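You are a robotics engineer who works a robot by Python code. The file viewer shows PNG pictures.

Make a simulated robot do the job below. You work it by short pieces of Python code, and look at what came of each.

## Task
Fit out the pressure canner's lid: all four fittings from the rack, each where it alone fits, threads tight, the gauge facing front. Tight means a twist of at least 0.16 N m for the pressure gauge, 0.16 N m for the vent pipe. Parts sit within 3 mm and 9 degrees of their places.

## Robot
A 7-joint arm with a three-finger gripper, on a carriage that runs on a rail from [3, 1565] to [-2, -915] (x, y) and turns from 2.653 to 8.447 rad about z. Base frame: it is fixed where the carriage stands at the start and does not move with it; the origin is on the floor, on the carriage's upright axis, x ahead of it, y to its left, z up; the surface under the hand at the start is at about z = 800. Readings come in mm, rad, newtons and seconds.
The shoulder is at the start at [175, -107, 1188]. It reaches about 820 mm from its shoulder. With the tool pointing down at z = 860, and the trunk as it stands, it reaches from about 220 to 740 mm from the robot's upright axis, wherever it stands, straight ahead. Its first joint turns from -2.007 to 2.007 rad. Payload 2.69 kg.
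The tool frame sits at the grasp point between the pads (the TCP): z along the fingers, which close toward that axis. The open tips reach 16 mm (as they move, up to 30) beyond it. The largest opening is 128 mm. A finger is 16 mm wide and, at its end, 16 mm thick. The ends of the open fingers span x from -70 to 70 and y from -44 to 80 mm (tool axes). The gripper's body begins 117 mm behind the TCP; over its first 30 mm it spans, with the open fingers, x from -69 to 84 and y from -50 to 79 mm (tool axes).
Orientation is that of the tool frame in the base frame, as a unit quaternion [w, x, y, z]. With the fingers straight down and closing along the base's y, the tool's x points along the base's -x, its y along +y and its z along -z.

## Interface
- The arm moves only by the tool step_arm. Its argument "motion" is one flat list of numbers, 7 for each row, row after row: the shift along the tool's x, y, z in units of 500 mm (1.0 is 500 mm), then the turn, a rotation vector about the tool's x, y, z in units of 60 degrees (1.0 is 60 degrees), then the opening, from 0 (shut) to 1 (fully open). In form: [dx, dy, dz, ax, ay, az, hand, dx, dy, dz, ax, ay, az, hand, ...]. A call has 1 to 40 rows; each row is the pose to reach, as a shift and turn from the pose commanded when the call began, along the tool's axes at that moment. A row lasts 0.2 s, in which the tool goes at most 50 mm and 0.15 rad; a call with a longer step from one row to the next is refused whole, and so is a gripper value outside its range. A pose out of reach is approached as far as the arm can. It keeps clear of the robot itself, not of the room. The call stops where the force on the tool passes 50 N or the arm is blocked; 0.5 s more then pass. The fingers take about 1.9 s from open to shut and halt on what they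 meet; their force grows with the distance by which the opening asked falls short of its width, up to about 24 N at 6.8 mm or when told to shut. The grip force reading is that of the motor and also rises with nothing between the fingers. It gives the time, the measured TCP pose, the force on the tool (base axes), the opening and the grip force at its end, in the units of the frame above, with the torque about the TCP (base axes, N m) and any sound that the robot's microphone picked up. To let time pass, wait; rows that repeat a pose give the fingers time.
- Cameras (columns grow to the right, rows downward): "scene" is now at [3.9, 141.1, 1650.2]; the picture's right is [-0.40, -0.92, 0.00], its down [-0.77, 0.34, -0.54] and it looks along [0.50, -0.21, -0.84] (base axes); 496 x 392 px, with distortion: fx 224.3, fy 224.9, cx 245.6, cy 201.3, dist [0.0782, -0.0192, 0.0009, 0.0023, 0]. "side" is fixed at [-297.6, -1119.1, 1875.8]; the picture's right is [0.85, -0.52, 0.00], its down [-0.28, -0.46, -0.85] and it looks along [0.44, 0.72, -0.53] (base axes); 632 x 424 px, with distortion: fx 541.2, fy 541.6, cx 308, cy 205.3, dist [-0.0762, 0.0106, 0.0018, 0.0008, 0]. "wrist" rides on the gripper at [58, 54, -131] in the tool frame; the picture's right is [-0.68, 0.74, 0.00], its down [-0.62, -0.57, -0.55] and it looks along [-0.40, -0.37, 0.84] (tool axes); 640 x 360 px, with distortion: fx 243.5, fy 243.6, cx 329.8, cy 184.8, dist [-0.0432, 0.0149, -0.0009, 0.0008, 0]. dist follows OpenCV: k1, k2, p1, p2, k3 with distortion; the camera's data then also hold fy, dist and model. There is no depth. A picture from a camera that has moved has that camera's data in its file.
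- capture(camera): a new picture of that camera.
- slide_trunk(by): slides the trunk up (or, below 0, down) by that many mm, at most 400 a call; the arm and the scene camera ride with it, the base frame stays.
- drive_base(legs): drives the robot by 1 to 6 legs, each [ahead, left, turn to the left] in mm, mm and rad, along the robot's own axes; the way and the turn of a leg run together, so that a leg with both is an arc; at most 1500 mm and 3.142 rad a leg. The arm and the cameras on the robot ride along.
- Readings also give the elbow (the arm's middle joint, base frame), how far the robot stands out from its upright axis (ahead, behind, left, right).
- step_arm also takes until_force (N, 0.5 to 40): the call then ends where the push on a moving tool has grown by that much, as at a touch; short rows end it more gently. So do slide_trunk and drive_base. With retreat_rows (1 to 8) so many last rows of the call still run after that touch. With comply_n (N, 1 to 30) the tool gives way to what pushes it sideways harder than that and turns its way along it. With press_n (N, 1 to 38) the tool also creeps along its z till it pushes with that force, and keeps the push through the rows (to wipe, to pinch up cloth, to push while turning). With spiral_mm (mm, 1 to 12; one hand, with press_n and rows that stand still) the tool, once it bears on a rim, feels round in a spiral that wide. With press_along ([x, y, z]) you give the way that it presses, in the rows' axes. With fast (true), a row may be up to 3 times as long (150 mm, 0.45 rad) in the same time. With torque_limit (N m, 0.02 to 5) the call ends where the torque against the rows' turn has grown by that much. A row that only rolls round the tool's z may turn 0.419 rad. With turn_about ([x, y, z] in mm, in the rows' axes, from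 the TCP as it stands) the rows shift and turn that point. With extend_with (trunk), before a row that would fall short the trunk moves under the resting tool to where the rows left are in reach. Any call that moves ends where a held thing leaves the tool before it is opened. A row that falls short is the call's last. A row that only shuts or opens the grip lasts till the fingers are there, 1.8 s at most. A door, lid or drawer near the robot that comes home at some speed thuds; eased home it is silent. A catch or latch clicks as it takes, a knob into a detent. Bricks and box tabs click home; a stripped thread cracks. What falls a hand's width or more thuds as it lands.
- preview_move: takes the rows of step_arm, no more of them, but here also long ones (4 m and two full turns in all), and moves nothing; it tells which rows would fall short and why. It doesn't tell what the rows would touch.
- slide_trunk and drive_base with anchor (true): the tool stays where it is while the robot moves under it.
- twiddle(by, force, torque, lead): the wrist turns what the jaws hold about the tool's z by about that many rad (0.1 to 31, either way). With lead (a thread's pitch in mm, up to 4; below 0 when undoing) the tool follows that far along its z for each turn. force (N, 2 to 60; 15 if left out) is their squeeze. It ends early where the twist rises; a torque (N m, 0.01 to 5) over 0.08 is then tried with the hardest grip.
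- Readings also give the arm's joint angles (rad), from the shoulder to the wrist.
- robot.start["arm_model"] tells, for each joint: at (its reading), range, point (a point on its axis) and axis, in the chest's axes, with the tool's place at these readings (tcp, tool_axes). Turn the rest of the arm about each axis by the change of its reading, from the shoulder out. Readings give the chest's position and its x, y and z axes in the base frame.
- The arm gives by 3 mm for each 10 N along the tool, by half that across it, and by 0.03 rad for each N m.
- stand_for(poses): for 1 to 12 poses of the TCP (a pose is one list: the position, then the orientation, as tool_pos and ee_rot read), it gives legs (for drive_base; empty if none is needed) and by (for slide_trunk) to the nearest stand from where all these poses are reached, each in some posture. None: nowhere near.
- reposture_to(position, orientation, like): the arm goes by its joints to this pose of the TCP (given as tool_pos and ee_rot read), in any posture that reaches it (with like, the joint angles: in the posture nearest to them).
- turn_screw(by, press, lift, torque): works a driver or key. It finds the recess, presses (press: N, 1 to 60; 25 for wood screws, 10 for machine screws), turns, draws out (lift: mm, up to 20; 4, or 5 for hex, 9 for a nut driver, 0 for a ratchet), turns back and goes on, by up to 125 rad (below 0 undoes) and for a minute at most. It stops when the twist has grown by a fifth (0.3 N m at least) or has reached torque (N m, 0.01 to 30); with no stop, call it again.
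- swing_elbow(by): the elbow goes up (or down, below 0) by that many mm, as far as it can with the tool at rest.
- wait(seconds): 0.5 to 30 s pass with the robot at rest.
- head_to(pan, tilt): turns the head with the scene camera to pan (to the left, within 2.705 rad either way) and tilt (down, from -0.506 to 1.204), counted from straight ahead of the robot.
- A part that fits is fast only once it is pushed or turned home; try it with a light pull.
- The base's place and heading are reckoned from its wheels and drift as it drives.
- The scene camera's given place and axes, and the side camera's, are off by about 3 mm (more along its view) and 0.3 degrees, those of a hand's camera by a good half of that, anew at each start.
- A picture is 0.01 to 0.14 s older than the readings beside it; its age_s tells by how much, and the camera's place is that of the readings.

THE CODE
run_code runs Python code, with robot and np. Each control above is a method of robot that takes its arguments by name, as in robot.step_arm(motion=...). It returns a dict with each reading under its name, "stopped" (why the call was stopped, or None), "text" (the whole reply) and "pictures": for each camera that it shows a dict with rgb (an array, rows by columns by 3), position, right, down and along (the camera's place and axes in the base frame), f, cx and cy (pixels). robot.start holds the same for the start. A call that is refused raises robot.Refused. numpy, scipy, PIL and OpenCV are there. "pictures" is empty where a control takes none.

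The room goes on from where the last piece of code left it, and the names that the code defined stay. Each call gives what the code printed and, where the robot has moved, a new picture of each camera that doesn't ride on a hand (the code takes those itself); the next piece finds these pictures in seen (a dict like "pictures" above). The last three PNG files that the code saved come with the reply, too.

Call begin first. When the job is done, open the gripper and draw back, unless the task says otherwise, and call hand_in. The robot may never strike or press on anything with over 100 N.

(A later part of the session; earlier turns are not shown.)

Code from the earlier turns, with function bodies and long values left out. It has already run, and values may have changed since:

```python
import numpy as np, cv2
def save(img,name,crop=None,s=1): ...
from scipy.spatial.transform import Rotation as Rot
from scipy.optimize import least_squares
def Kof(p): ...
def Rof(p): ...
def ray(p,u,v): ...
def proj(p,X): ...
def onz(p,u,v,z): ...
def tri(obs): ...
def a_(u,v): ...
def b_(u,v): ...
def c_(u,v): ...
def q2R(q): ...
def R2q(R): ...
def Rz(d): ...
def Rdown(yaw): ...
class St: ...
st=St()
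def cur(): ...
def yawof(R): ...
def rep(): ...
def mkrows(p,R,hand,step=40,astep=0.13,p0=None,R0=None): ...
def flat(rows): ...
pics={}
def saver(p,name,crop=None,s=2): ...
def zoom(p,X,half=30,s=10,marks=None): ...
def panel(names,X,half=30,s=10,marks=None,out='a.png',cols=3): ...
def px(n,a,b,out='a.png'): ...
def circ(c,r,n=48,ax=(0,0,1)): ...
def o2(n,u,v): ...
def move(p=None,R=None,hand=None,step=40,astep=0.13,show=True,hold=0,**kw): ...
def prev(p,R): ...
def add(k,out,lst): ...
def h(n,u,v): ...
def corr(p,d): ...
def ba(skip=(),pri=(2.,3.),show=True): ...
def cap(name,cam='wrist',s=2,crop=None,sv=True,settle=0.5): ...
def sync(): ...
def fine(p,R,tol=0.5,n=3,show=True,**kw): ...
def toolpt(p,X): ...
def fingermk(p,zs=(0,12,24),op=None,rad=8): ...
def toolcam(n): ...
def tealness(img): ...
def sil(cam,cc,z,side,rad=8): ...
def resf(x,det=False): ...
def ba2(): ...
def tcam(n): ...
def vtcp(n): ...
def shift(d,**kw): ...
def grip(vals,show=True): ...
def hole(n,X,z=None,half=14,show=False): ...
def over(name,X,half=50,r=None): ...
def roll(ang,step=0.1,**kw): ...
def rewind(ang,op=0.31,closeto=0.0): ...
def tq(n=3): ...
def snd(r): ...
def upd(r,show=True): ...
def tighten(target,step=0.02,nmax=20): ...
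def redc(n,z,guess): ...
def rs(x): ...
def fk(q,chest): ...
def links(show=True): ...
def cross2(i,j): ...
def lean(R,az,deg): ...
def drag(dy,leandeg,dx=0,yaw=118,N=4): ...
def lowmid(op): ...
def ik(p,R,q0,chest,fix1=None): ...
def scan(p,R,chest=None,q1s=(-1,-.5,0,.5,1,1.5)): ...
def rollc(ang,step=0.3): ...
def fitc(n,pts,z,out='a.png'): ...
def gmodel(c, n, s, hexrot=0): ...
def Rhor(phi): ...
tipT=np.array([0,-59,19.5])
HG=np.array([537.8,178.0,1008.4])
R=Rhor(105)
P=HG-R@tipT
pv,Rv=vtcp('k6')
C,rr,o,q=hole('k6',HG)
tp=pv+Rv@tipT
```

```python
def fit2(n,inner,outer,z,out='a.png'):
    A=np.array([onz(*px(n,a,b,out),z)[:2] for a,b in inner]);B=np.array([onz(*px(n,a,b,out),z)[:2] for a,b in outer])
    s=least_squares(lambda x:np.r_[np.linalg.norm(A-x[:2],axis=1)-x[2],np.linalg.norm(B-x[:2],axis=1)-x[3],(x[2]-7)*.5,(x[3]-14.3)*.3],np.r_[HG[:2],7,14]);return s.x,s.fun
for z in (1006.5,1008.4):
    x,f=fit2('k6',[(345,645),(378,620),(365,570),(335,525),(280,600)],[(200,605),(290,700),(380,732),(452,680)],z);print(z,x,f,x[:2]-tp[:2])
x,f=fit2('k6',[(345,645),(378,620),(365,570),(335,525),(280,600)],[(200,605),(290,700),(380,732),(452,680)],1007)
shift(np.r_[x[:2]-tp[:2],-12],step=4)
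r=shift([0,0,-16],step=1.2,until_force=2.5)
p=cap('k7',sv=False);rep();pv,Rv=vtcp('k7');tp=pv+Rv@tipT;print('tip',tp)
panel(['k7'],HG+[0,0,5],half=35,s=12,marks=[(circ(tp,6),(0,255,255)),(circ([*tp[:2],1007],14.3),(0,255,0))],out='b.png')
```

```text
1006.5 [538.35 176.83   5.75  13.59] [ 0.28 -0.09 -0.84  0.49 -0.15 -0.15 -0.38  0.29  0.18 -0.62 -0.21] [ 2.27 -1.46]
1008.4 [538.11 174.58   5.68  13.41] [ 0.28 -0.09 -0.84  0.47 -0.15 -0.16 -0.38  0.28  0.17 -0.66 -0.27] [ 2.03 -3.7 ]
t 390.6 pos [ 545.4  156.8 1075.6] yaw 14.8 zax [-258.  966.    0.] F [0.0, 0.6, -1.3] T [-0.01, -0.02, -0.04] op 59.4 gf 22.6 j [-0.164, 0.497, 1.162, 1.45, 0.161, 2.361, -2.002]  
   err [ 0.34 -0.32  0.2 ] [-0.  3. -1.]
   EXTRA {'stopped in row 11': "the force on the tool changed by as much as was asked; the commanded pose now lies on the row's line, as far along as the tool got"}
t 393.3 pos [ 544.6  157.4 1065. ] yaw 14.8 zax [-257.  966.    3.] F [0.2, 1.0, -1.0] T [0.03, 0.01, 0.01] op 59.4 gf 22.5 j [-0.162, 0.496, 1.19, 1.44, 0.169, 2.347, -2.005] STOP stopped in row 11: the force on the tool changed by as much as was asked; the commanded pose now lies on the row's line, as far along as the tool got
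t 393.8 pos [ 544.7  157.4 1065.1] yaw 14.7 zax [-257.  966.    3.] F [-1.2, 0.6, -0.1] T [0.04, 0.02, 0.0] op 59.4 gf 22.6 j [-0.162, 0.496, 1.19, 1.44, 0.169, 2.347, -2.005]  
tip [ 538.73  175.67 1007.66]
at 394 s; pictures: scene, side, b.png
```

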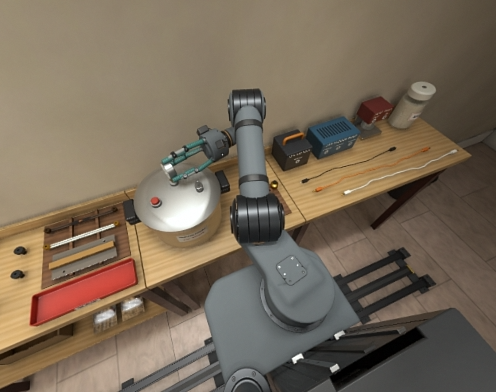

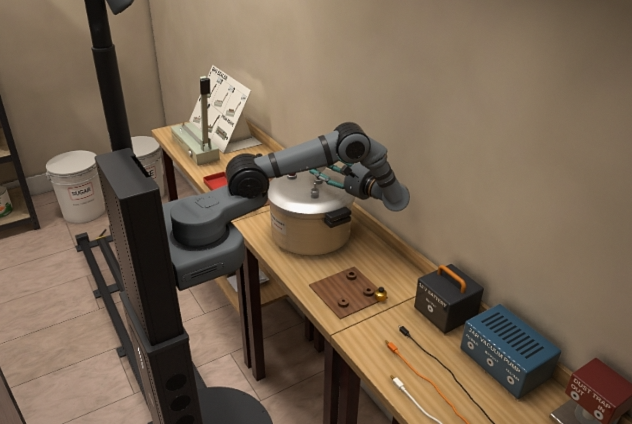

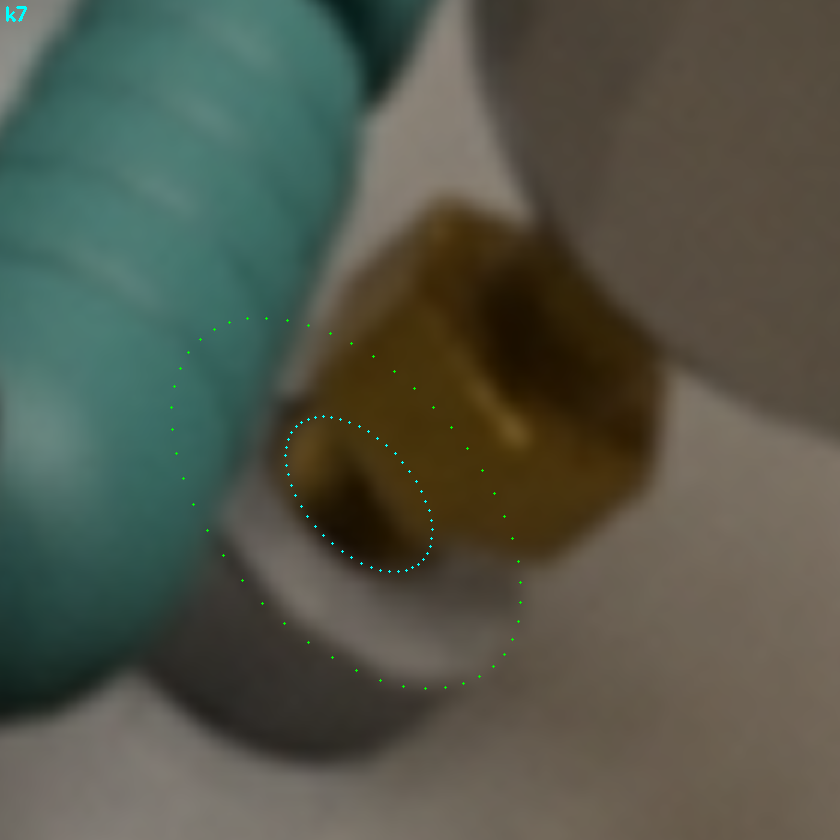

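```python
r=upd(robot.step_arm(motion=[0,0,0,0,0,0,st.hand]*5,press_n=7,spiral_mm=2.5,press_along=[0,-1,0]));sync()
print(r['mean force'])
p=cap('k8',sv=False);rep();pv,Rv=vtcp('k8');tp=pv+Rv@tipT;print('tip',tp,Rv[:,1]*1000)
panel([tcam('k7'),tcam('k8')],tipT,half=35,s=10,marks=[(circ(tipT,6,ax=[0,1,0]),(0,255,255)),(circ(tipT,13.6,ax=[0,1,0]),(0,255,0))],out='b.png')
```

```text
EXTRA {'the tool went since the first touch': [-0.4, 0.7, -3.6], 'stopped in row 5': 'it sank and bears again, or is held from two sides; the commanded pose is now the measured one'}
t 399.1 pos [ 543.7  159.  1061.5] yaw 14.5 zax [-250.  968.    1.] F [1.1, 2.8, -3.2] T [0.05, 0.06, -0.07] op 59.4 gf 22.3 j [-0.162, 0.497, 1.196, 1.452, 0.183, 2.328, -2.009] STOP stopped in row 5: it sank and bears again, or is held from two sides; the commanded pose is now the measured one
[0.12, 1.9, 5.01]
t 399.6 pos [ 543.7  158.5 1063.1] yaw 14.5 zax [-248.  969.    4.] F [0.9, 1.0, -0.8] T [0.04, -0.03, -0.05] op 59.4 gf 23.1 j [-0.162, 0.496, 1.196, 1.452, 0.182, 2.332, -2.012]  
tip [ 536.83  175.62 1004.47] [ -0.54  -3.48 999.99]
at 400 s; pictures: scene, side, b.png
```

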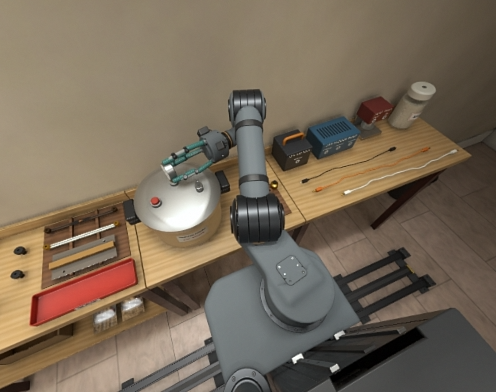

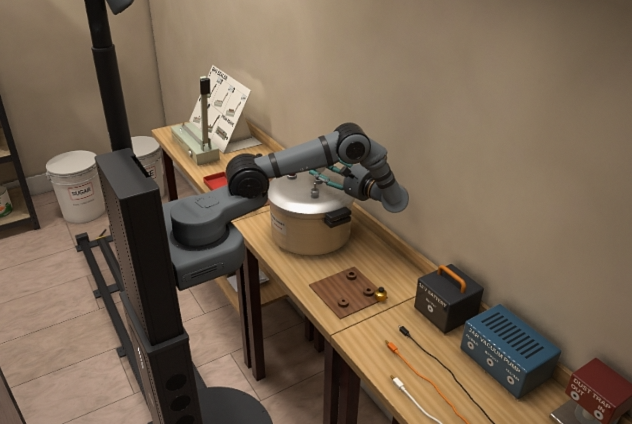

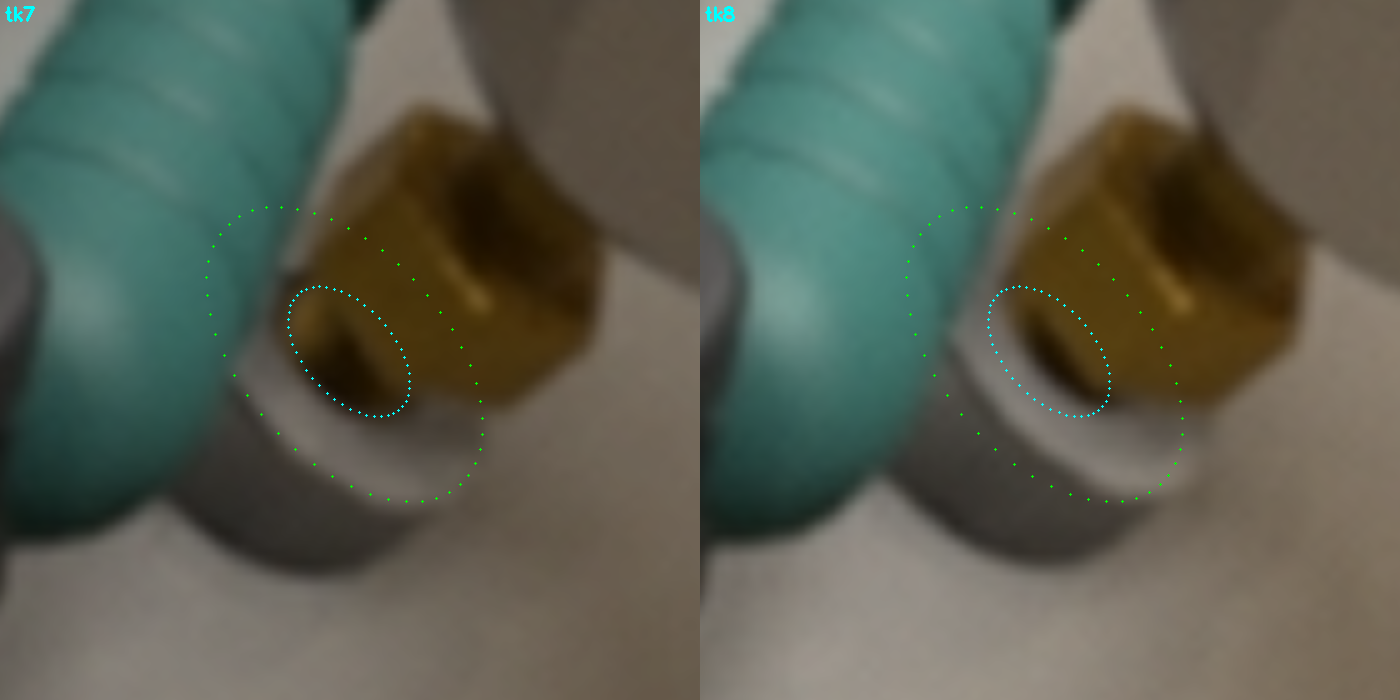

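```python
sync()
def turnv(deg,pt_tool,step=1.5,**kw):
    # turn about the vertical through a point given in tool axes; deg>0 is clockwise from above
    p0,R0=st.cmd;c=p0+R0@pt_tool;n=int(np.ceil(abs(deg)/step));rows=[]
    for k in range(1,n+1):
        Q=Rz(-deg*k/n);p=c+Q@(p0-c);R=Q@R0
        rows.append(list(R0.T@(p-p0)/500)+list(Rot.from_matrix(R0.T@R).as_rotvec()/(np.pi/3))+[st.hand])
    r=upd(robot.step_arm(motion=flat(rows),**kw))
    st.cmd=cur() if (r['stopped'] or kw.get('press_n') or any('out of reach' in k for k in r)) else (p,R)
    return r
r=upd(robot.step_arm(motion=[0,0,0,0,0,0,st.hand]*6,press_n=4,press_along=[0,-1,0]));sync()
turnv(17.5,tipT,step=1.0,press_n=4,press_along=[0,-1,0]);links()
p=cap('k9',sv=False);rep();print(st.r['mean force']);sync()
for dz in (1.0,1.0,1.0):
    shift([0,0,dz],step=0.5,show=False);upd(robot.wait(seconds=0.6));print(st.r['mean force'])
p=cap('k10',sv=False)
panel([tcam('k9'),tcam('k10')],tipT,half=35,s=10,marks=[(circ(tipT,6,ax=[0,1,0]),(0,255,255)),(circ(tipT,13.6,ax=[0,1,0]),(0,255,0))],out='b.png')
save(p['rgb'],'a.png',None,2)
```

```text
t 401.1 pos [ 541.7  158.8 1061.3] yaw 14.5 zax [-250.  968.    4.] F [0.7, 0.6, 2.5] T [-0.03, 0.04, 0.02] op 59.4 gf 23.2 j [-0.162, 0.496, 1.199, 1.449, 0.183, 2.33, -2.009]  
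t 404.9 pos [ 536.2  158.  1062.1] yaw -3.2 zax [ 55. 998.   6.] F [-0.8, -0.9, 0.5] T [-0.04, 0.04, 0.02] op 59.4 gf 23.6 j [-0.286, 0.775, 1.082, 1.848, 0.459, 2.046, -2.065]  
  sh [ 211.   44. 1177.] el [ 449.  -83. 1281.] j5 [ 493. -107. 1216.] j6 [ 522. -122. 1061.] j7 [ 526.  -52. 1061.] out 600.0
t 405.5 pos [ 536.2  158.  1062.1] yaw -3.1 zax [ 52. 999.   6.] F [-0.5, 0.7, -0.3] T [-0.05, 0.0, -0.02] op 59.4 gf 23.0 j [-0.286, 0.775, 1.084, 1.847, 0.457, 2.046, -2.065]  
[-0.08, 0.01, -0.2]
t 406.6 pos [ 536.3  158.  1062.2] yaw -3.1 zax [ 52. 999.   3.] F [-0.2, 1.1, -5.6] T [-0.02, -0.05, -0.01] op 59.4 gf 22.5 j [-0.286, 0.773, 1.082, 1.848, 0.457, 2.046, -2.065]  
[-0.76, -0.04, -4.52]
t 407.9 pos [ 536.3  158.  1062.2] yaw -2.9 zax [ 51. 999.   3.] F [-2.2, 0.5, -9.6] T [0.0, 0.04, 0.0] op 59.4 gf 23.3 j [-0.284, 0.773, 1.08, 1.848, 0.456, 2.046, -2.065]  
[-1.56, -0.26, -9.71]
t 409.0 pos [ 536.3  158.  1062.3] yaw -2.9 zax [ 51. 999.   3.] F [-2.7, -0.7, -10.2] T [0.02, -0.03, 0.01] op 59.4 gf 22.6 j [-0.284, 0.773, 1.08, 1.848, 0.456, 2.046, -2.065]  
[-2.21, -0.46, -10.49]
at 410 s; pictures: scene, side, b.png, a.png
```

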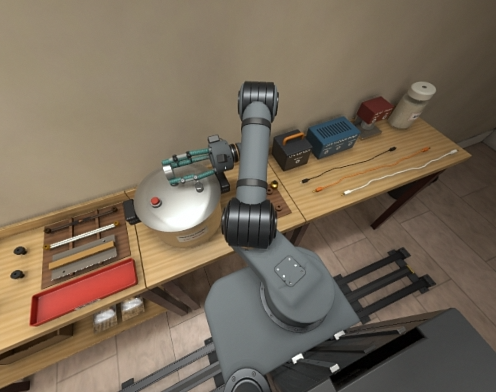

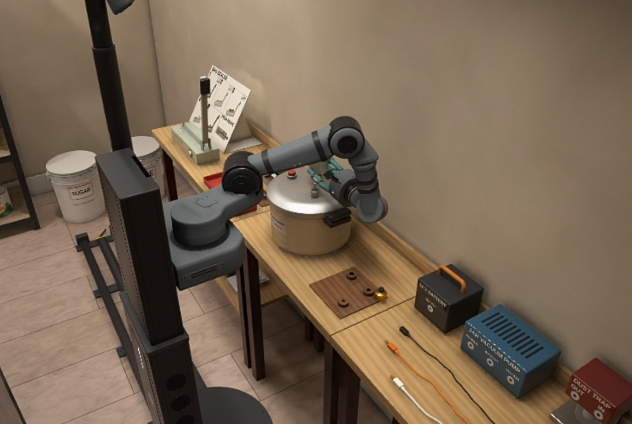

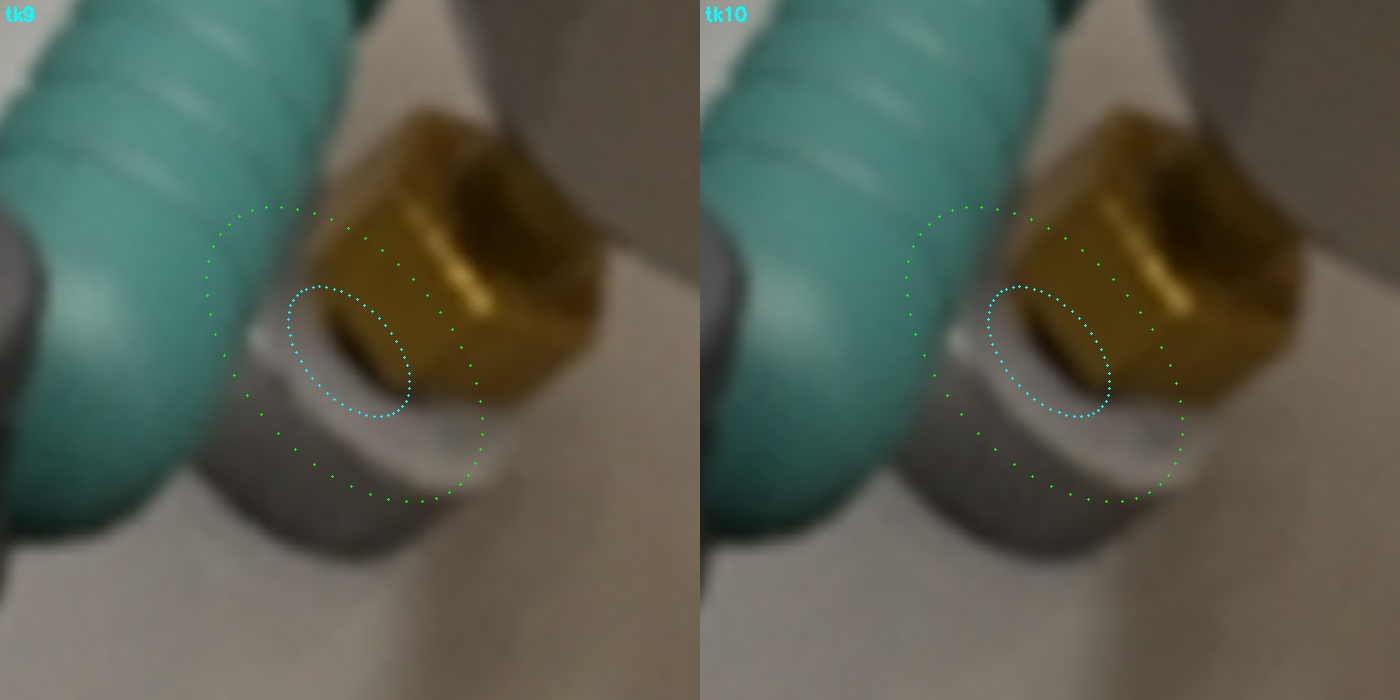

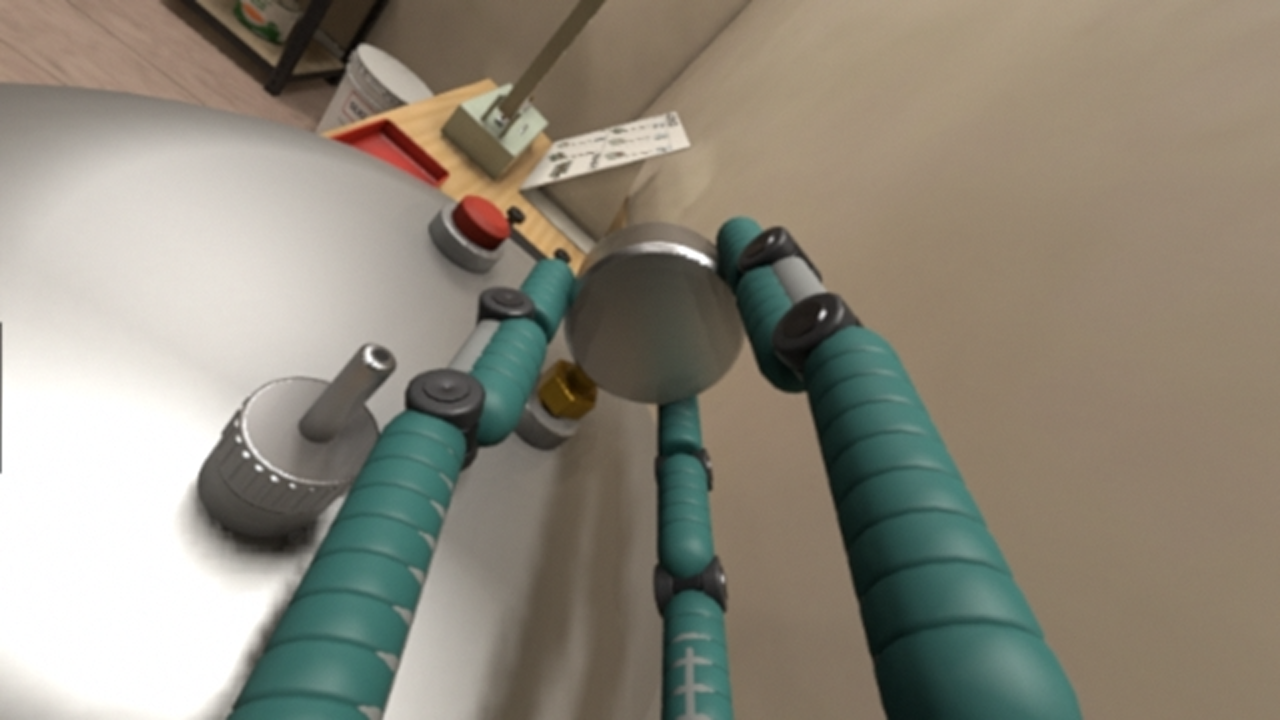

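```python
shift([0,0,-2.7],step=0.7);upd(robot.wait(seconds=0.5));print(st.r['mean force'])
grip([0.45,0.48,0.51,0.53])
upd(robot.wait(seconds=2))
p=cap('k11',sv=False)
r=shift(-st.cmd[1][:,2]*45+[3,0,0],step=3,until_force=3)
p=cap('k12',sv=False);rep()
for n in ('k11','k12'): save(pics[n]['rgb'],n+'.png',(180,60,460,260),3)
```

```text
t 410.4 pos [ 536.3  157.9 1062.2] yaw -2.9 zax [ 51. 999.   3.] F [-2.5, 0.2, -2.4] T [-0.09, -0.01, 0.09] op 59.4 gf 22.8 j [-0.284, 0.773, 1.084, 1.847, 0.457, 2.047, -2.063]  
   err [ 0.1 -0.1 -0.2] [-3. -1.  1.]
t 410.9 pos [ 536.3  157.9 1062.2] yaw -2.9 zax [ 51. 999.   3.] F [-0.7, 0.7, -0.6] T [-0.04, -0.01, 0.04] op 59.4 gf 22.5 j [-0.284, 0.773, 1.084, 1.845, 0.457, 2.047, -2.063]  
[-1.19, 0.09, -1.68]
t 412.7 pos [ 536.7  157.9 1061.8] yaw -3.1 zax [ 52. 999.   6.] F [-0.5, -0.9, -0.3] T [0.0, 0.0, 0.0] op 68.0 gf 0.1 j [-0.284, 0.771, 1.086, 1.843, 0.457, 2.047, -2.063]  
t 414.7 pos [ 536.7  157.9 1061.9] yaw -3.1 zax [ 52. 999.   6.] F [-0.8, -0.5, 1.3] T [0.02, 0.0, 0.03] op 68.0 gf 0.0 j [-0.284, 0.771, 1.086, 1.843, 0.457, 2.047, -2.063]  
t 418.6 pos [ 537.8  111.6 1061. ] yaw -3.1 zax [ 52. 999.   6.] F [-0.2, 0.4, 0.8] T [-0.04, -0.04, 0.01] op 68.0 gf 0.1 j [-0.185, 0.75, 1.1, 1.78, 0.353, 2.107, -2.059]  
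   err [ 0.95 -1.46 -1.15] [0. 0. 0.]
t 419.1 pos [ 537.9  112.1 1061. ] yaw -3.1 zax [ 51. 999.   6.] F [-0.7, 0.0, 1.1] T [0.0, 0.02, -0.01] op 68.0 gf 0.0 j [-0.185, 0.75, 1.1, 1.78, 0.353, 2.107, -2.059]
at 419 s; pictures: scene, side, k11.png, k12.png
```

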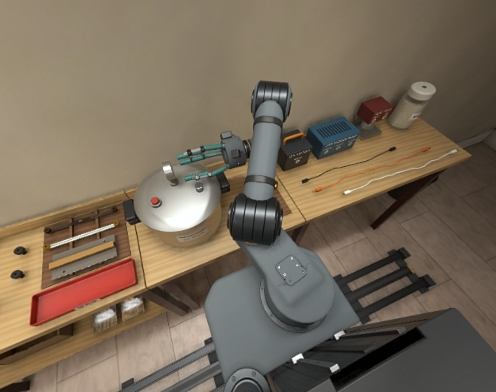

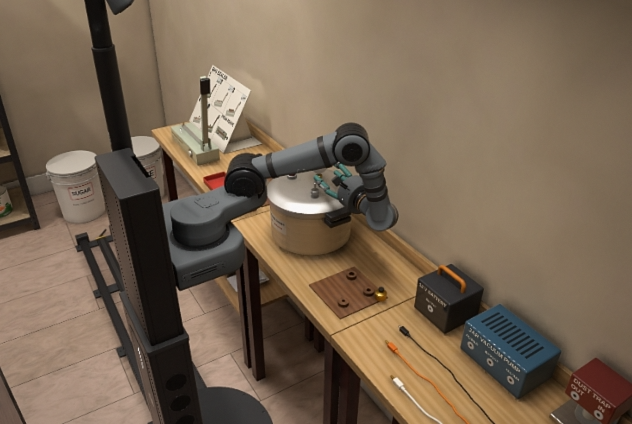

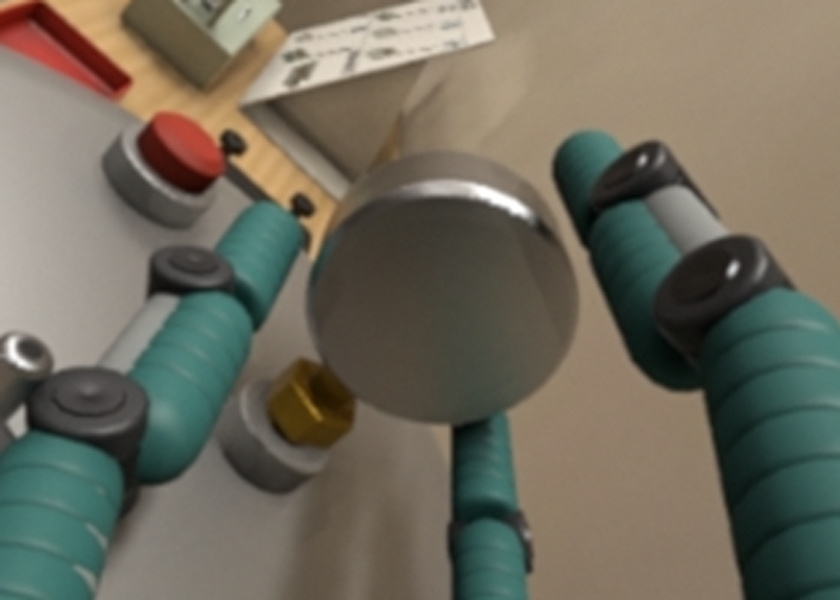

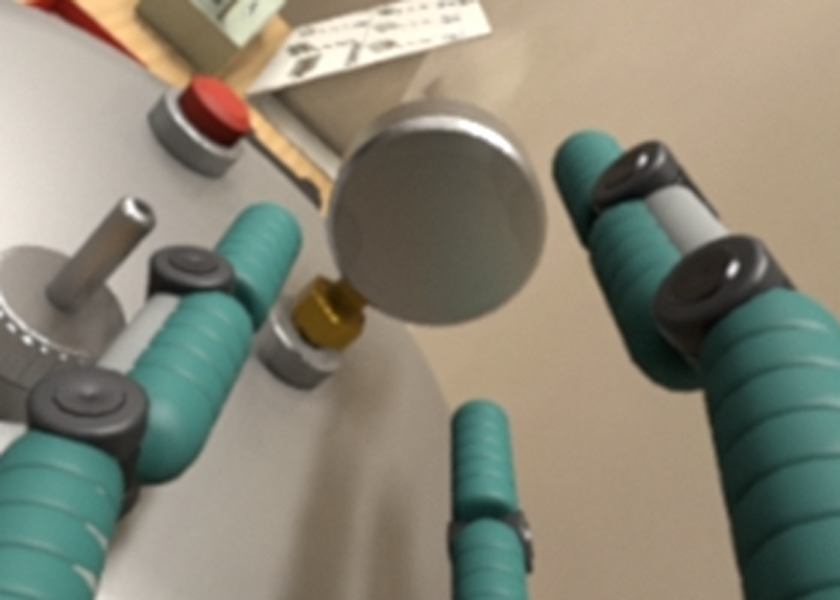

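```python
shift([3,-30,10],step=8)
shift([0,0,95],step=20);links()
prev([538,150,1170],Rdown(0))
move([535,110,1175],lean(Rdown(-3),-93,45),step=20,astep=0.08);links()
move([538,170,1165],Rdown(-3),step=20,astep=0.08);links()
cap('m1',sv=False)
move([538,178,1150],Rdown(-63),hand=0.45,step=20);links()
cap('m2',sv=False)
move([538,178,1150],Rdown(57));move([538,178,1150],Rdown(117))
cap('m3',sv=False);rep()
GC=np.array([537.6,177.5,1062])
def gm(az): 
    n=np.array([np.cos(np.radians(az)),np.sin(np.radians(az)),0]);return [(circ(GC-n*12,29,ax=n),(255,0,0)),(circ(GC+n*12,29,ax=n),(0,255,0))]
panel(['m1','m2','m3'],GC,half=50,s=6,marks=gm(87))
```

```text
t 420.3 pos [ 540.7   83.5 1070.9] yaw -3.1 zax [ 51. 999.   4.] F [0.9, 0.3, 0.3] T [0.03, 0.05, -0.01] op 68.0 gf 0.1 j [-0.12, 0.728, 1.086, 1.735, 0.283, 2.166, -2.051]  
   err [ 0.85  0.44 -1.25] [-1.  1.  1.]
t 421.8 pos [ 540.9   83.2 1166.7] yaw -3.1 zax [ 51. 999.   3.] F [-0.5, -0.5, 0.8] T [0.04, -0.02, 0.01] op 68.0 gf 0.0 j [-0.106, 0.709, 0.806, 1.819, 0.227, 2.318, -1.97]  
   err [ 1.05  0.14 -0.45] [-3.  1.  1.]
  sh [ 216.   16. 1177.] el [ 407. -115. 1351.] j5 [ 462. -153. 1303.] j6 [ 527. -198. 1165.] j7 [ 530. -128. 1165.] out 604.0
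every row is in reach
t 424.3 pos [ 535.5  108.7 1174.6] yaw -3.1 zax [  38.  705. -708.] F [0.1, 0.5, -0.2] T [0.0, 0.01, 0.0] op 68.0 gf 0.0 j [-0.374, 0.801, 0.323, 1.681, 0.147, 1.82, -1.133]  
   err [ 0.5 -1.3 -0.4] [-1.  1. -1.]
  sh [ 206.   57. 1177.] el [ 319.    5. 1439.] j5 [ 394.  -29. 1439.] j6 [ 525.  -89. 1372.] j7 [ 528.  -39. 1323.] out 602.0
t 426.7 pos [ 540.2  170.6 1164.5] yaw -3.1 zax [    6.     2. -1000.] F [-0.1, 0.3, 0.2] T [0.0, -0.02, 0.02] op 68.0 gf 0.2 j [-0.721, 0.538, 0.347, 1.335, -0.541, 1.751, -0.3]  
   err [ 2.2  0.6 -0.5] [ 2. -6. -2.]
  sh [ 178.  103. 1177.] el [ 306.  127. 1435.] j5 [ 383.  141. 1462.] j6 [ 538.  170. 1444.] j7 [ 538.  170. 1374.] out 609.0
t 429.4 pos [ 537.7  178.3 1149.5] yaw -63.2 zax [   -0.    -4. -1000.] F [0.3, -0.5, -0.1] T [0.03, -0.03, -0.01] op 57.0 gf 0.1 j [-0.908, 0.764, 0.424, 1.278, -0.536, 1.731, 0.717]  
   err [-0.3  0.3 -0.5] [-4.  0. -3.]
  sh [ 157.  123. 1177.] el [ 305.  145. 1425.] j5 [ 383.  156. 1450.] j6 [ 539.  179. 1429.] j7 [ 539.  178. 1359.] out 607.0
t 433.7 pos [ 537.8  178.7 1149.6] yaw 57.1 zax [    4.     2. -1000.] F [-0.3, 0.0, 0.0] T [-0.06, 0.05, 0.01] op 57.0 gf 0.0 j [-0.632, 0.394, 0.328, 1.429, -0.497, 1.653, -1.257]  
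   err [-0.2  0.7 -0.4] [ 2. -4.  1.]
t 435.8 pos [ 537.6  178.8 1149.6] yaw 117.4 zax [    1.    -3. -1000.] F [-0.1, -0.2, 0.3] T [0.0, 0.01, 0.02] op 57.0 gf 0.1 j [-0.506, 0.211, 0.309, 1.461, -0.496, 1.642, -2.246]  
   err [-0.4  0.8 -0.4] [-3. -1.  7.]
t 436.3 pos [ 537.8  178.8 1149.5] yaw 117.1 zax [    3.    -2. -1000.] F [-0.4, -0.4, -0.6] T [-0.02, 0.03, -0.03] op 57.0 gf 0.2 j [-0.506, 0.213, 0.309, 1.459, -0.496, 1.642, -2.243]
at 436 s; pictures: scene, side, a.png
```

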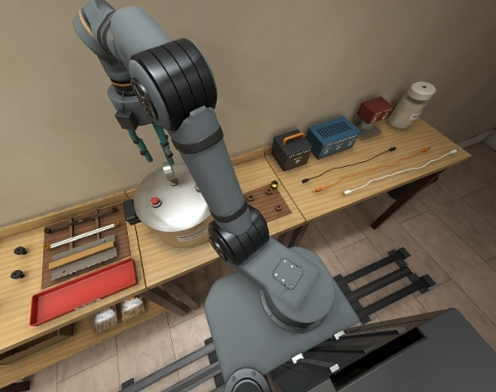

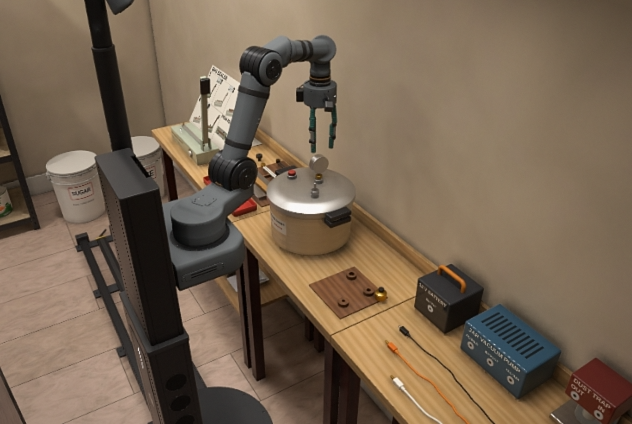

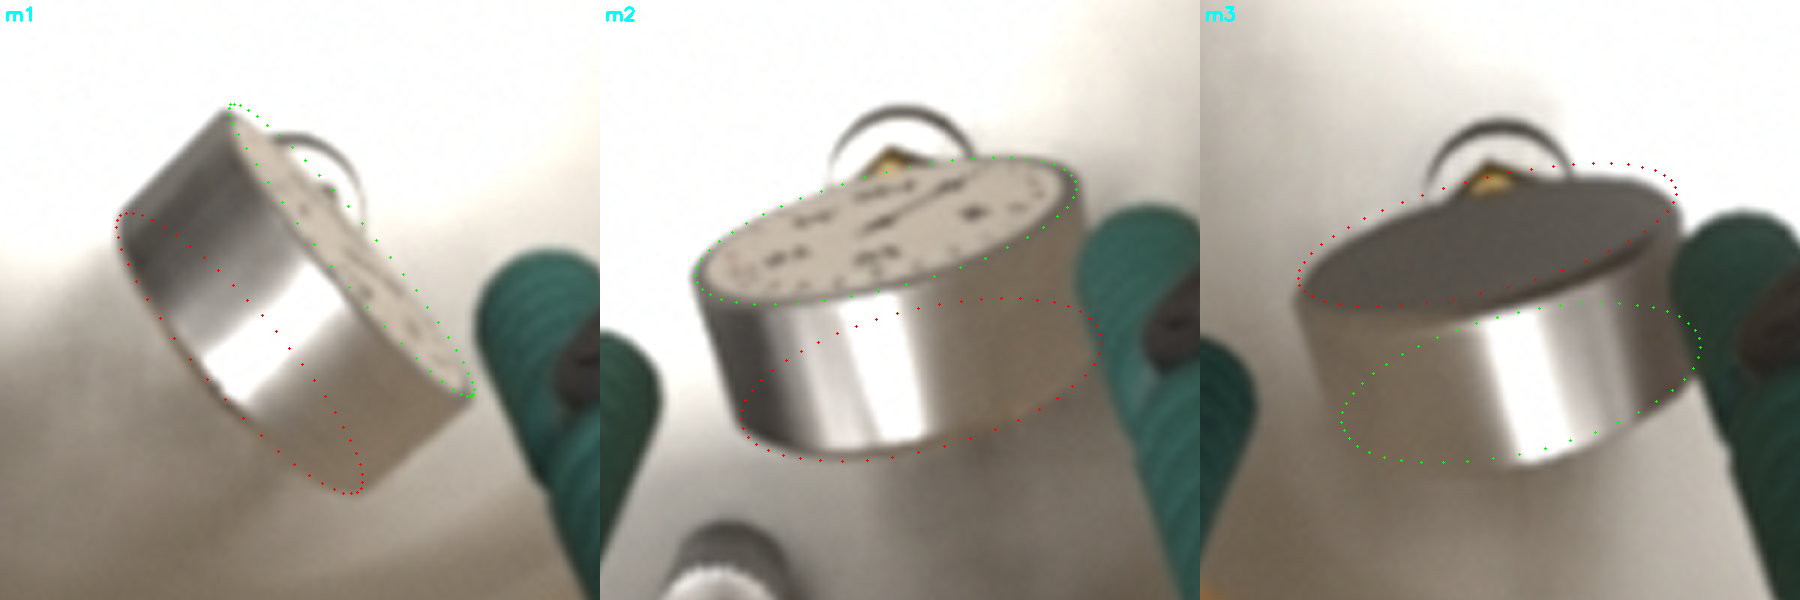

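```python
axT=np.array([np.cos(np.radians(210)),np.sin(np.radians(210)),0])*6.67
pv,Rv=vtcp('m3');print(pv,yawof(Rv))
Pg=np.array([537.6,177.7,1082])-Rdown(117)@axT
d=Pg-pv
shift([d[0],d[1],-20],step=8)
r=shift([0,0,d[2]+20],step=4,until_force=3)
p=cap('m4',sv=False);rep();pv,Rv=vtcp('m4');print(pv,pv+Rv@axT)
def gmT(z=20,sg=1):
    n=axT/6.67*sg;c=axT+[0,0,z];return [(circ(c-n*12,29,ax=n),(255,0,0)),(circ(c+n*12,29.5,ax=n),(0,255,0))]
panel([tcam('m4')],[0,0,15],half=80,s=6,marks=gmT(pv[2]-1062))
```

```text
[ 538.03  177.52 1149.45] 117.13857457422111
t 437.4 pos [ 537.8  171.8 1129.6] yaw 117.1 zax [    3.    -2. -1000.] F [-0.5, -1.1, -0.2] T [-0.03, -0.03, 0.01] op 57.0 gf 0.0 j [-0.506, 0.232, 0.305, 1.55, -0.449, 1.531, -2.217]  
   err [ 0.57  0.28 -0.4 ] [-2. -3.  1.]
t 440.3 pos [ 537.8  172.4 1080.6] yaw 117.0 zax [    3.    -2. -1000.] F [0.7, -0.4, 0.1] T [0.0, 0.03, 0.0] op 57.0 gf 0.0 j [-0.525, 0.26, 0.347, 1.695, -0.363, 1.293, -2.138]  
   err [ 0.57  0.88 -1.95] [-2. -3. -0.]
t 440.8 pos [ 537.7  172.3 1080.7] yaw 117.1 zax [    3.    -2. -1000.] F [0.2, -0.5, 0.3] T [0.0, -0.02, -0.01] op 57.0 gf 0.0 j [-0.525, 0.26, 0.347, 1.696, -0.363, 1.293, -2.138]  
[ 537.19  169.91 1080.41] [ 537.53  176.58 1080.4 ]
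at 441 s; pictures: scene, side, a.png
```

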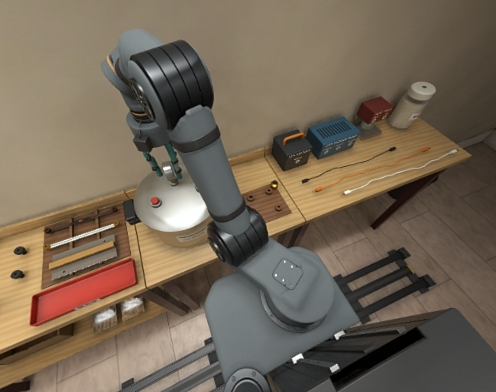

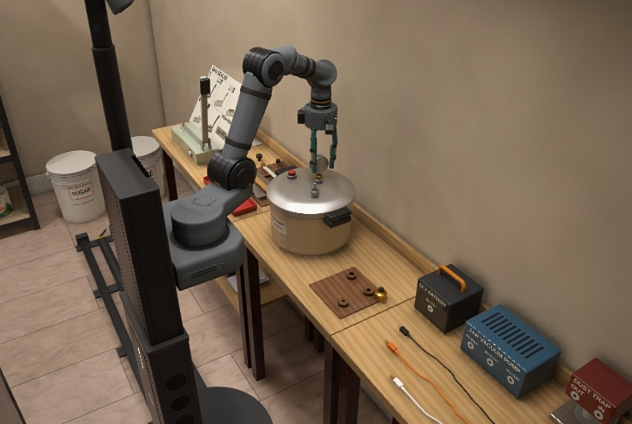

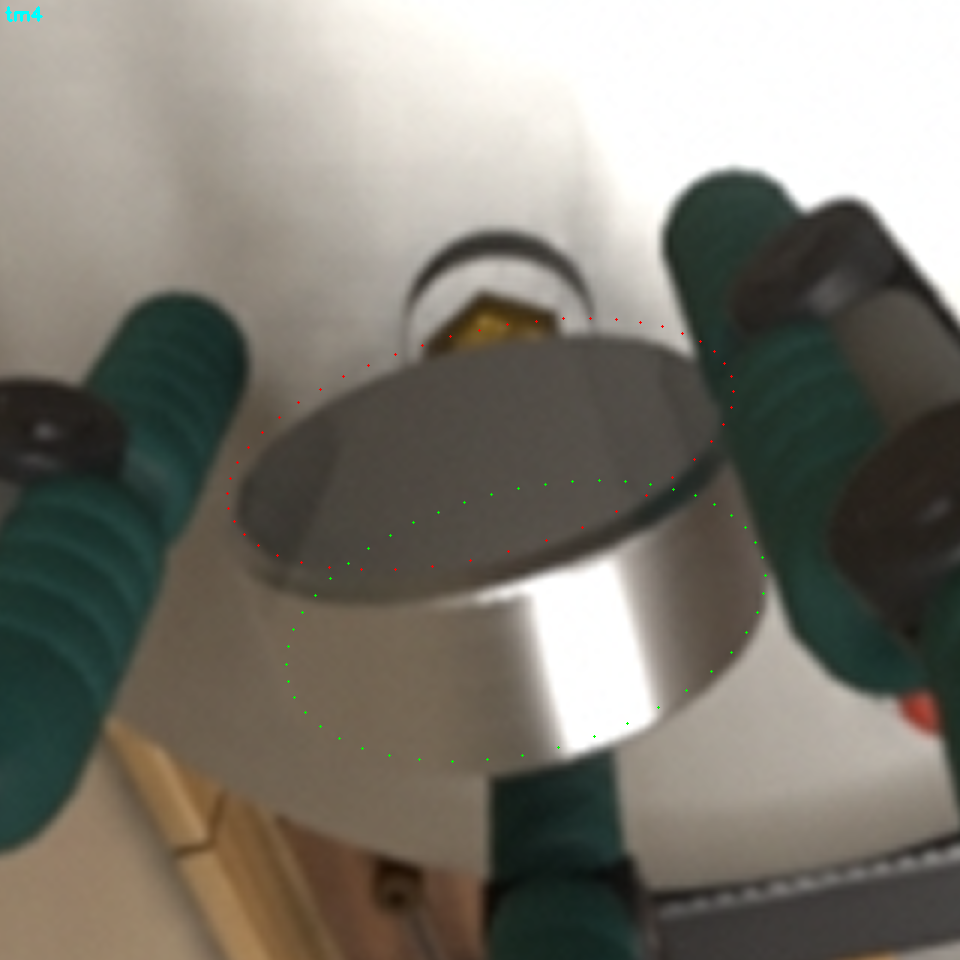

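```python
shift([0,1.4,0.5])
grip([0.41,0.38,0.35,0.32,0.30,0.28,0.26,0.24,0.2,0.2])
p=cap('m5',sv=False);rep();print(st.r['mean force']);pv,Rv=vtcp('m5');print(pv,pv+Rv@axT)
panel([tcam('m5')],[0,0,15],half=80,s=6,marks=gmT(pv[2]-1062)+[(circ(axT+[0,0,pv[2]-1007.5],13.6),(0,255,255))])
```

```text
t 441.3 pos [ 537.7  172.8 1081.8] yaw 117.1 zax [    3.    -2. -1000.] F [0.5, 0.6, 0.2] T [0.02, -0.01, 0.02] op 57.0 gf 0.1 j [-0.527, 0.258, 0.349, 1.688, -0.367, 1.302, -2.136]  
   err [ 0.47 -0.12 -1.25] [-2. -3.  1.]
t 444.3 pos [ 537.9  172.9 1081.7] yaw 117.1 zax [    0.    -0. -1000.] F [-1.0, -2.0, -0.4] T [0.03, 0.03, 0.02] op 36.0 gf 23.8 j [-0.525, 0.257, 0.353, 1.688, -0.365, 1.302, -2.138]  
t 444.8 pos [ 537.9  172.9 1081.7] yaw 117.1 zax [    0.    -0. -1000.] F [-1.8, -2.6, 0.1] T [0.03, -0.01, 0.03] op 36.0 gf 22.5 j [-0.525, 0.257, 0.353, 1.688, -0.365, 1.302, -2.138]  
[-1.45, -2.25, -0.09]
[ 538.93  170.83 1081.54] [ 539.27  177.49 1081.52]
at 445 s; pictures: scene, side, a.png
```

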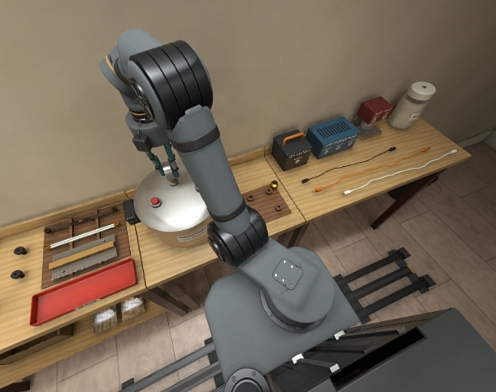

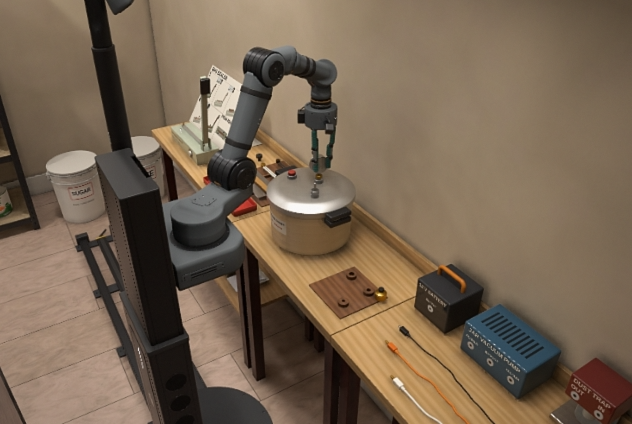

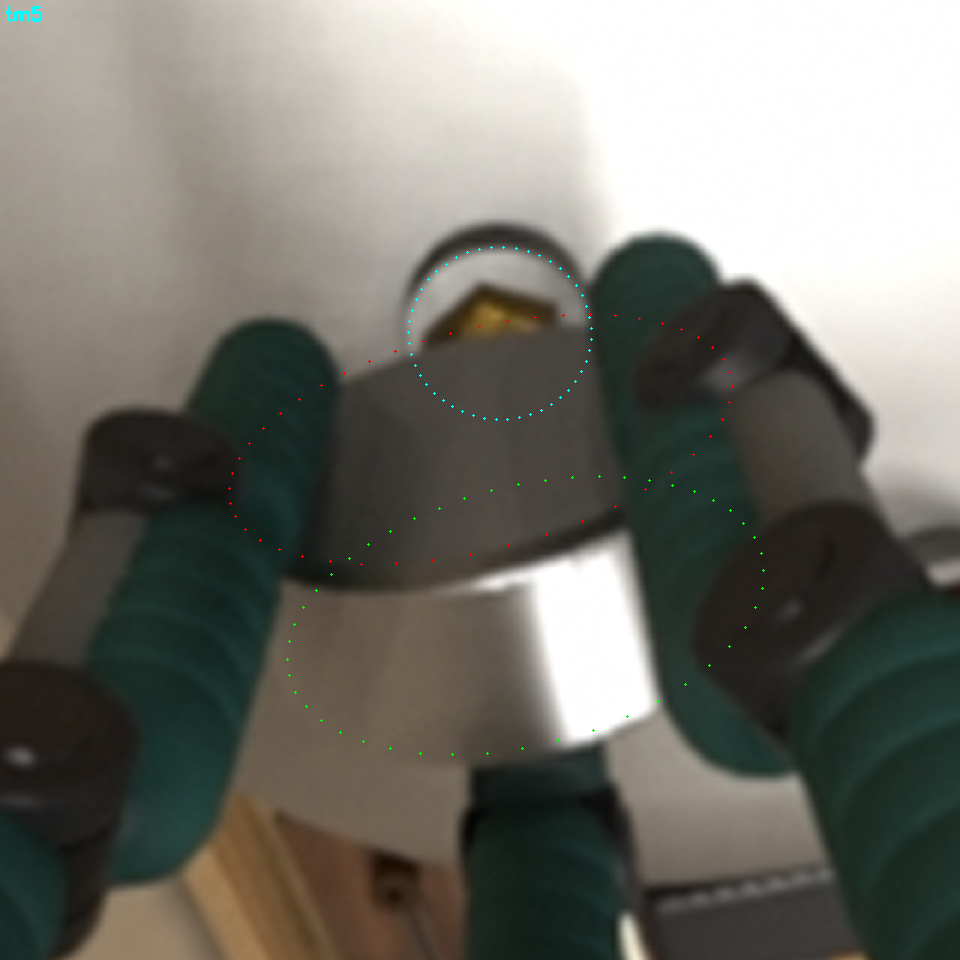

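```python
def relax(n=1):
    for i in range(n):
        upd(robot.wait(seconds=0.6),False);f=np.array(st.r['mean force'])
        d=np.array([f[0]/6.7,f[1]/6.7,f[2]/3.3])*0.9
        if np.linalg.norm(f)>1.2: shift(d,show=False)
st.face=87.0;st.total=17.5;st.fa=210
def axt(): return np.array([np.cos(np.radians(st.fa)),np.sin(np.radians(st.fa)),0])*6.5
def screw(deg,step=4.5,lim=0.1,pitch=1.4):
    p0,R0=st.cmd;c=p0+R0@axt();n=int(np.ceil(abs(deg)/step));rows=[];y0=yawof(cur()[1])
    for k in range(1,n+1):
        Q=Rz(-deg*k/n);p=c+Q@(p0-c)-[0,0,pitch*deg*k/n/360];R=Q@R0
        rows.append(list(R0.T@(p-p0)/500)+list(Rot.from_matrix(R0.T@R).as_rotvec()/(np.pi/3))+[st.hand])
    kw={'torque_limit':lim} if lim else {}
    r=upd(robot.step_arm(motion=flat(rows),**kw))
    st.cmd=cur() if (r['stopped'] or any('out of reach' in k for k in r)) else (p,R)
    d=(y0-yawof(cur()[1])+180)%360-180;st.face-=d;st.total+=d
    print('   face %.1f total %.1f'%(st.face%360,st.total),'axis',cur()[0]+cur()[1]@axt())
    return r
relax()
for i in range(3):
    r=screw(90)
    if r['stopped']: break
    relax()
p=cap('m6',sv=False);rep();print(st.r['mean force']);pv,Rv=vtcp('m6')
panel([tcam('m6')],[0,0,15],half=80,s=5,marks=gmT(pv[2]-1061)+[(circ(axT+[0,0,pv[2]-1007.5],13.6),(0,255,255))])
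```

```text
t 451.0 pos [ 531.6  179.1 1080.9] yaw 27.0 zax [    0.     0. -1000.] F [-2.1, -0.4, -1.9] T [0.06, -0.04, -0.03] op 35.5 gf 23.1 j [-0.771, 0.581, 0.386, 1.634, -0.37, 1.323, -0.649]  
   face 356.9 total 107.6 axis [ 538.09  178.76 1080.9 ]
t 458.1 pos [ 538.9  185.6 1080.5] yaw -62.9 zax [    1.     2. -1000.] F [2.0, 3.2, -0.1] T [-0.03, 0.03, 0.06] op 35.5 gf 23.1 j [-0.927, 0.775, 0.463, 1.506, -0.393, 1.384, 0.86]  
   face 267.0 total 197.5 axis [ 538.57  179.11 1080.49]
t 463.3 pos [ 545.   178.8 1080.5] yaw -153.1 zax [   -2.    -0. -1000.] F [0.7, 1.4, 0.2] T [-0.01, -0.02, 0.03] op 35.5 gf 23.1 j [-1.093, 0.998, 0.562, 1.339, -0.426, 1.473, 2.34]  
   face 176.9 total 287.6 axis [ 538.51  179.15 1080.51]
t 464.6 pos [ 545.   178.8 1080.5] yaw -153.1 zax [   -2.    -0. -1000.] F [0.8, 2.4, -0.7] T [0.02, 0.02, 0.01] op 35.5 gf 23.8 j [-1.093, 0.998, 0.562, 1.339, -0.426, 1.475, 2.34]  
[0.53, 1.76, 0.07]
at 465 s; pictures: scene, side, a.png
```

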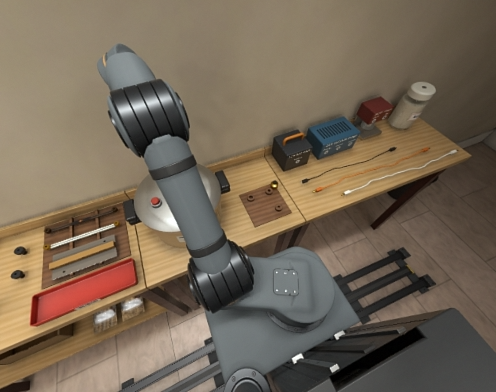

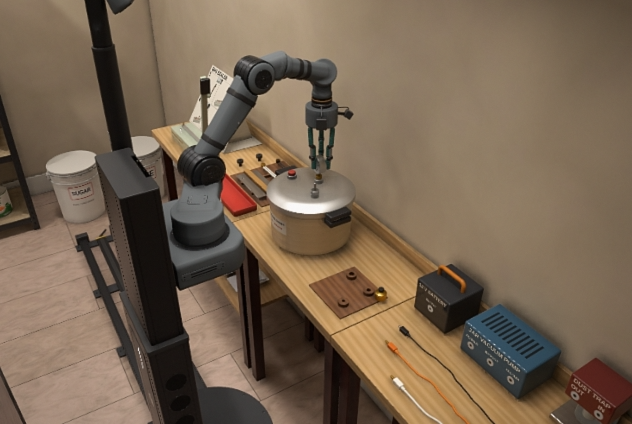

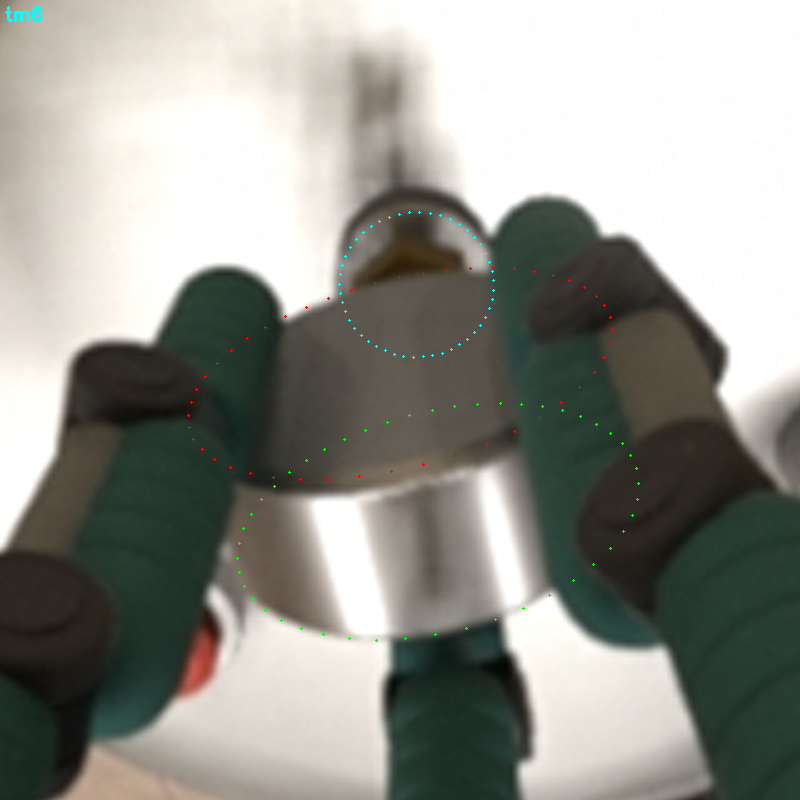

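```python
def regrip(back):
    p0,R0=st.cmd;c=p0+R0@axt()
    grip([0.33,0.5,0.72],False)
    move(c,R0,show=False,step=4)
    rollc(-np.radians(back),0.25)
    st.fa=(st.fa+back)%360
    p1,R1=st.cmd
    grip([0.66],False)
    move(p1-R1@axt(),R1,show=False,step=4)
    grip([0.5,0.41,0.37,0.34,0.31,0.28,0.26,0.24,0.2,0.2])
    upd(robot.wait(seconds=0.5),False);print('   regrip force',st.r['mean force'],'fa',st.fa,'face by hand',(180-st.fa+yawof(cur()[1]))%360)
regrip(240);relax()
for i in range(3):
    r=screw(80)
    if r['stopped']: break
    relax()
```

```text
t 471.7 pos [ 538.   179.8 1080. ] yaw 87.1 zax [    4.    -7. -1000.] F [-0.3, -0.4, 0.6] T [0.04, -0.01, -0.04] op 91.7 gf 0.1 j [-0.616, 0.363, 0.367, 1.665, -0.372, 1.304, -1.628]  
t 476.5 pos [ 546.2  178.6 1080.7] yaw 86.9 zax [   -2.    -4. -1000.] F [1.3, -0.3, 0.1] T [-0.03, 0.04, 0.01] op 36.8 gf 23.5 j [-0.606, 0.353, 0.391, 1.625, -0.379, 1.328, -1.635]  
   regrip force [0.15, -0.19, -0.05] fa 90 face by hand 176.9211941991308
t 481.5 pos [ 539.3  173.7 1080.4] yaw 7.2 zax [    0.     0. -1000.] F [1.3, -1.8, 0.5] T [0.01, -0.01, 0.04] op 36.8 gf 22.7 j [-0.757, 0.581, 0.407, 1.6, -0.377, 1.34, -0.326]  
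   face 97.2 total 367.3 axis [ 538.48  180.15 1080.4 ]
t 486.3 pos [ 531.8  176.  1080.6] yaw -72.9 zax [    2.    -1. -1000.] F [0.9, -3.4, -0.2] T [-0.03, 0.0, 0.03] op 36.8 gf 22.8 j [-0.96, 0.834, 0.452, 1.525, -0.389, 1.375, 1.009]  
   face 17.0 total 447.5 axis [ 538.01  177.91 1080.61]
t 491.2 pos [ 535.5  184.2 1079.6] yaw -153.2 zax [    0.    -2. -1000.] F [-2.6, -1.3, 0.2] T [-0.04, -0.05, 0.01] op 36.8 gf 22.6 j [-1.133, 1.03, 0.55, 1.365, -0.421, 1.456, 2.358]  
   face 296.9 total 527.6 axis [ 538.43  178.4  1079.61]
at 492 s; pictures: scene, side
```

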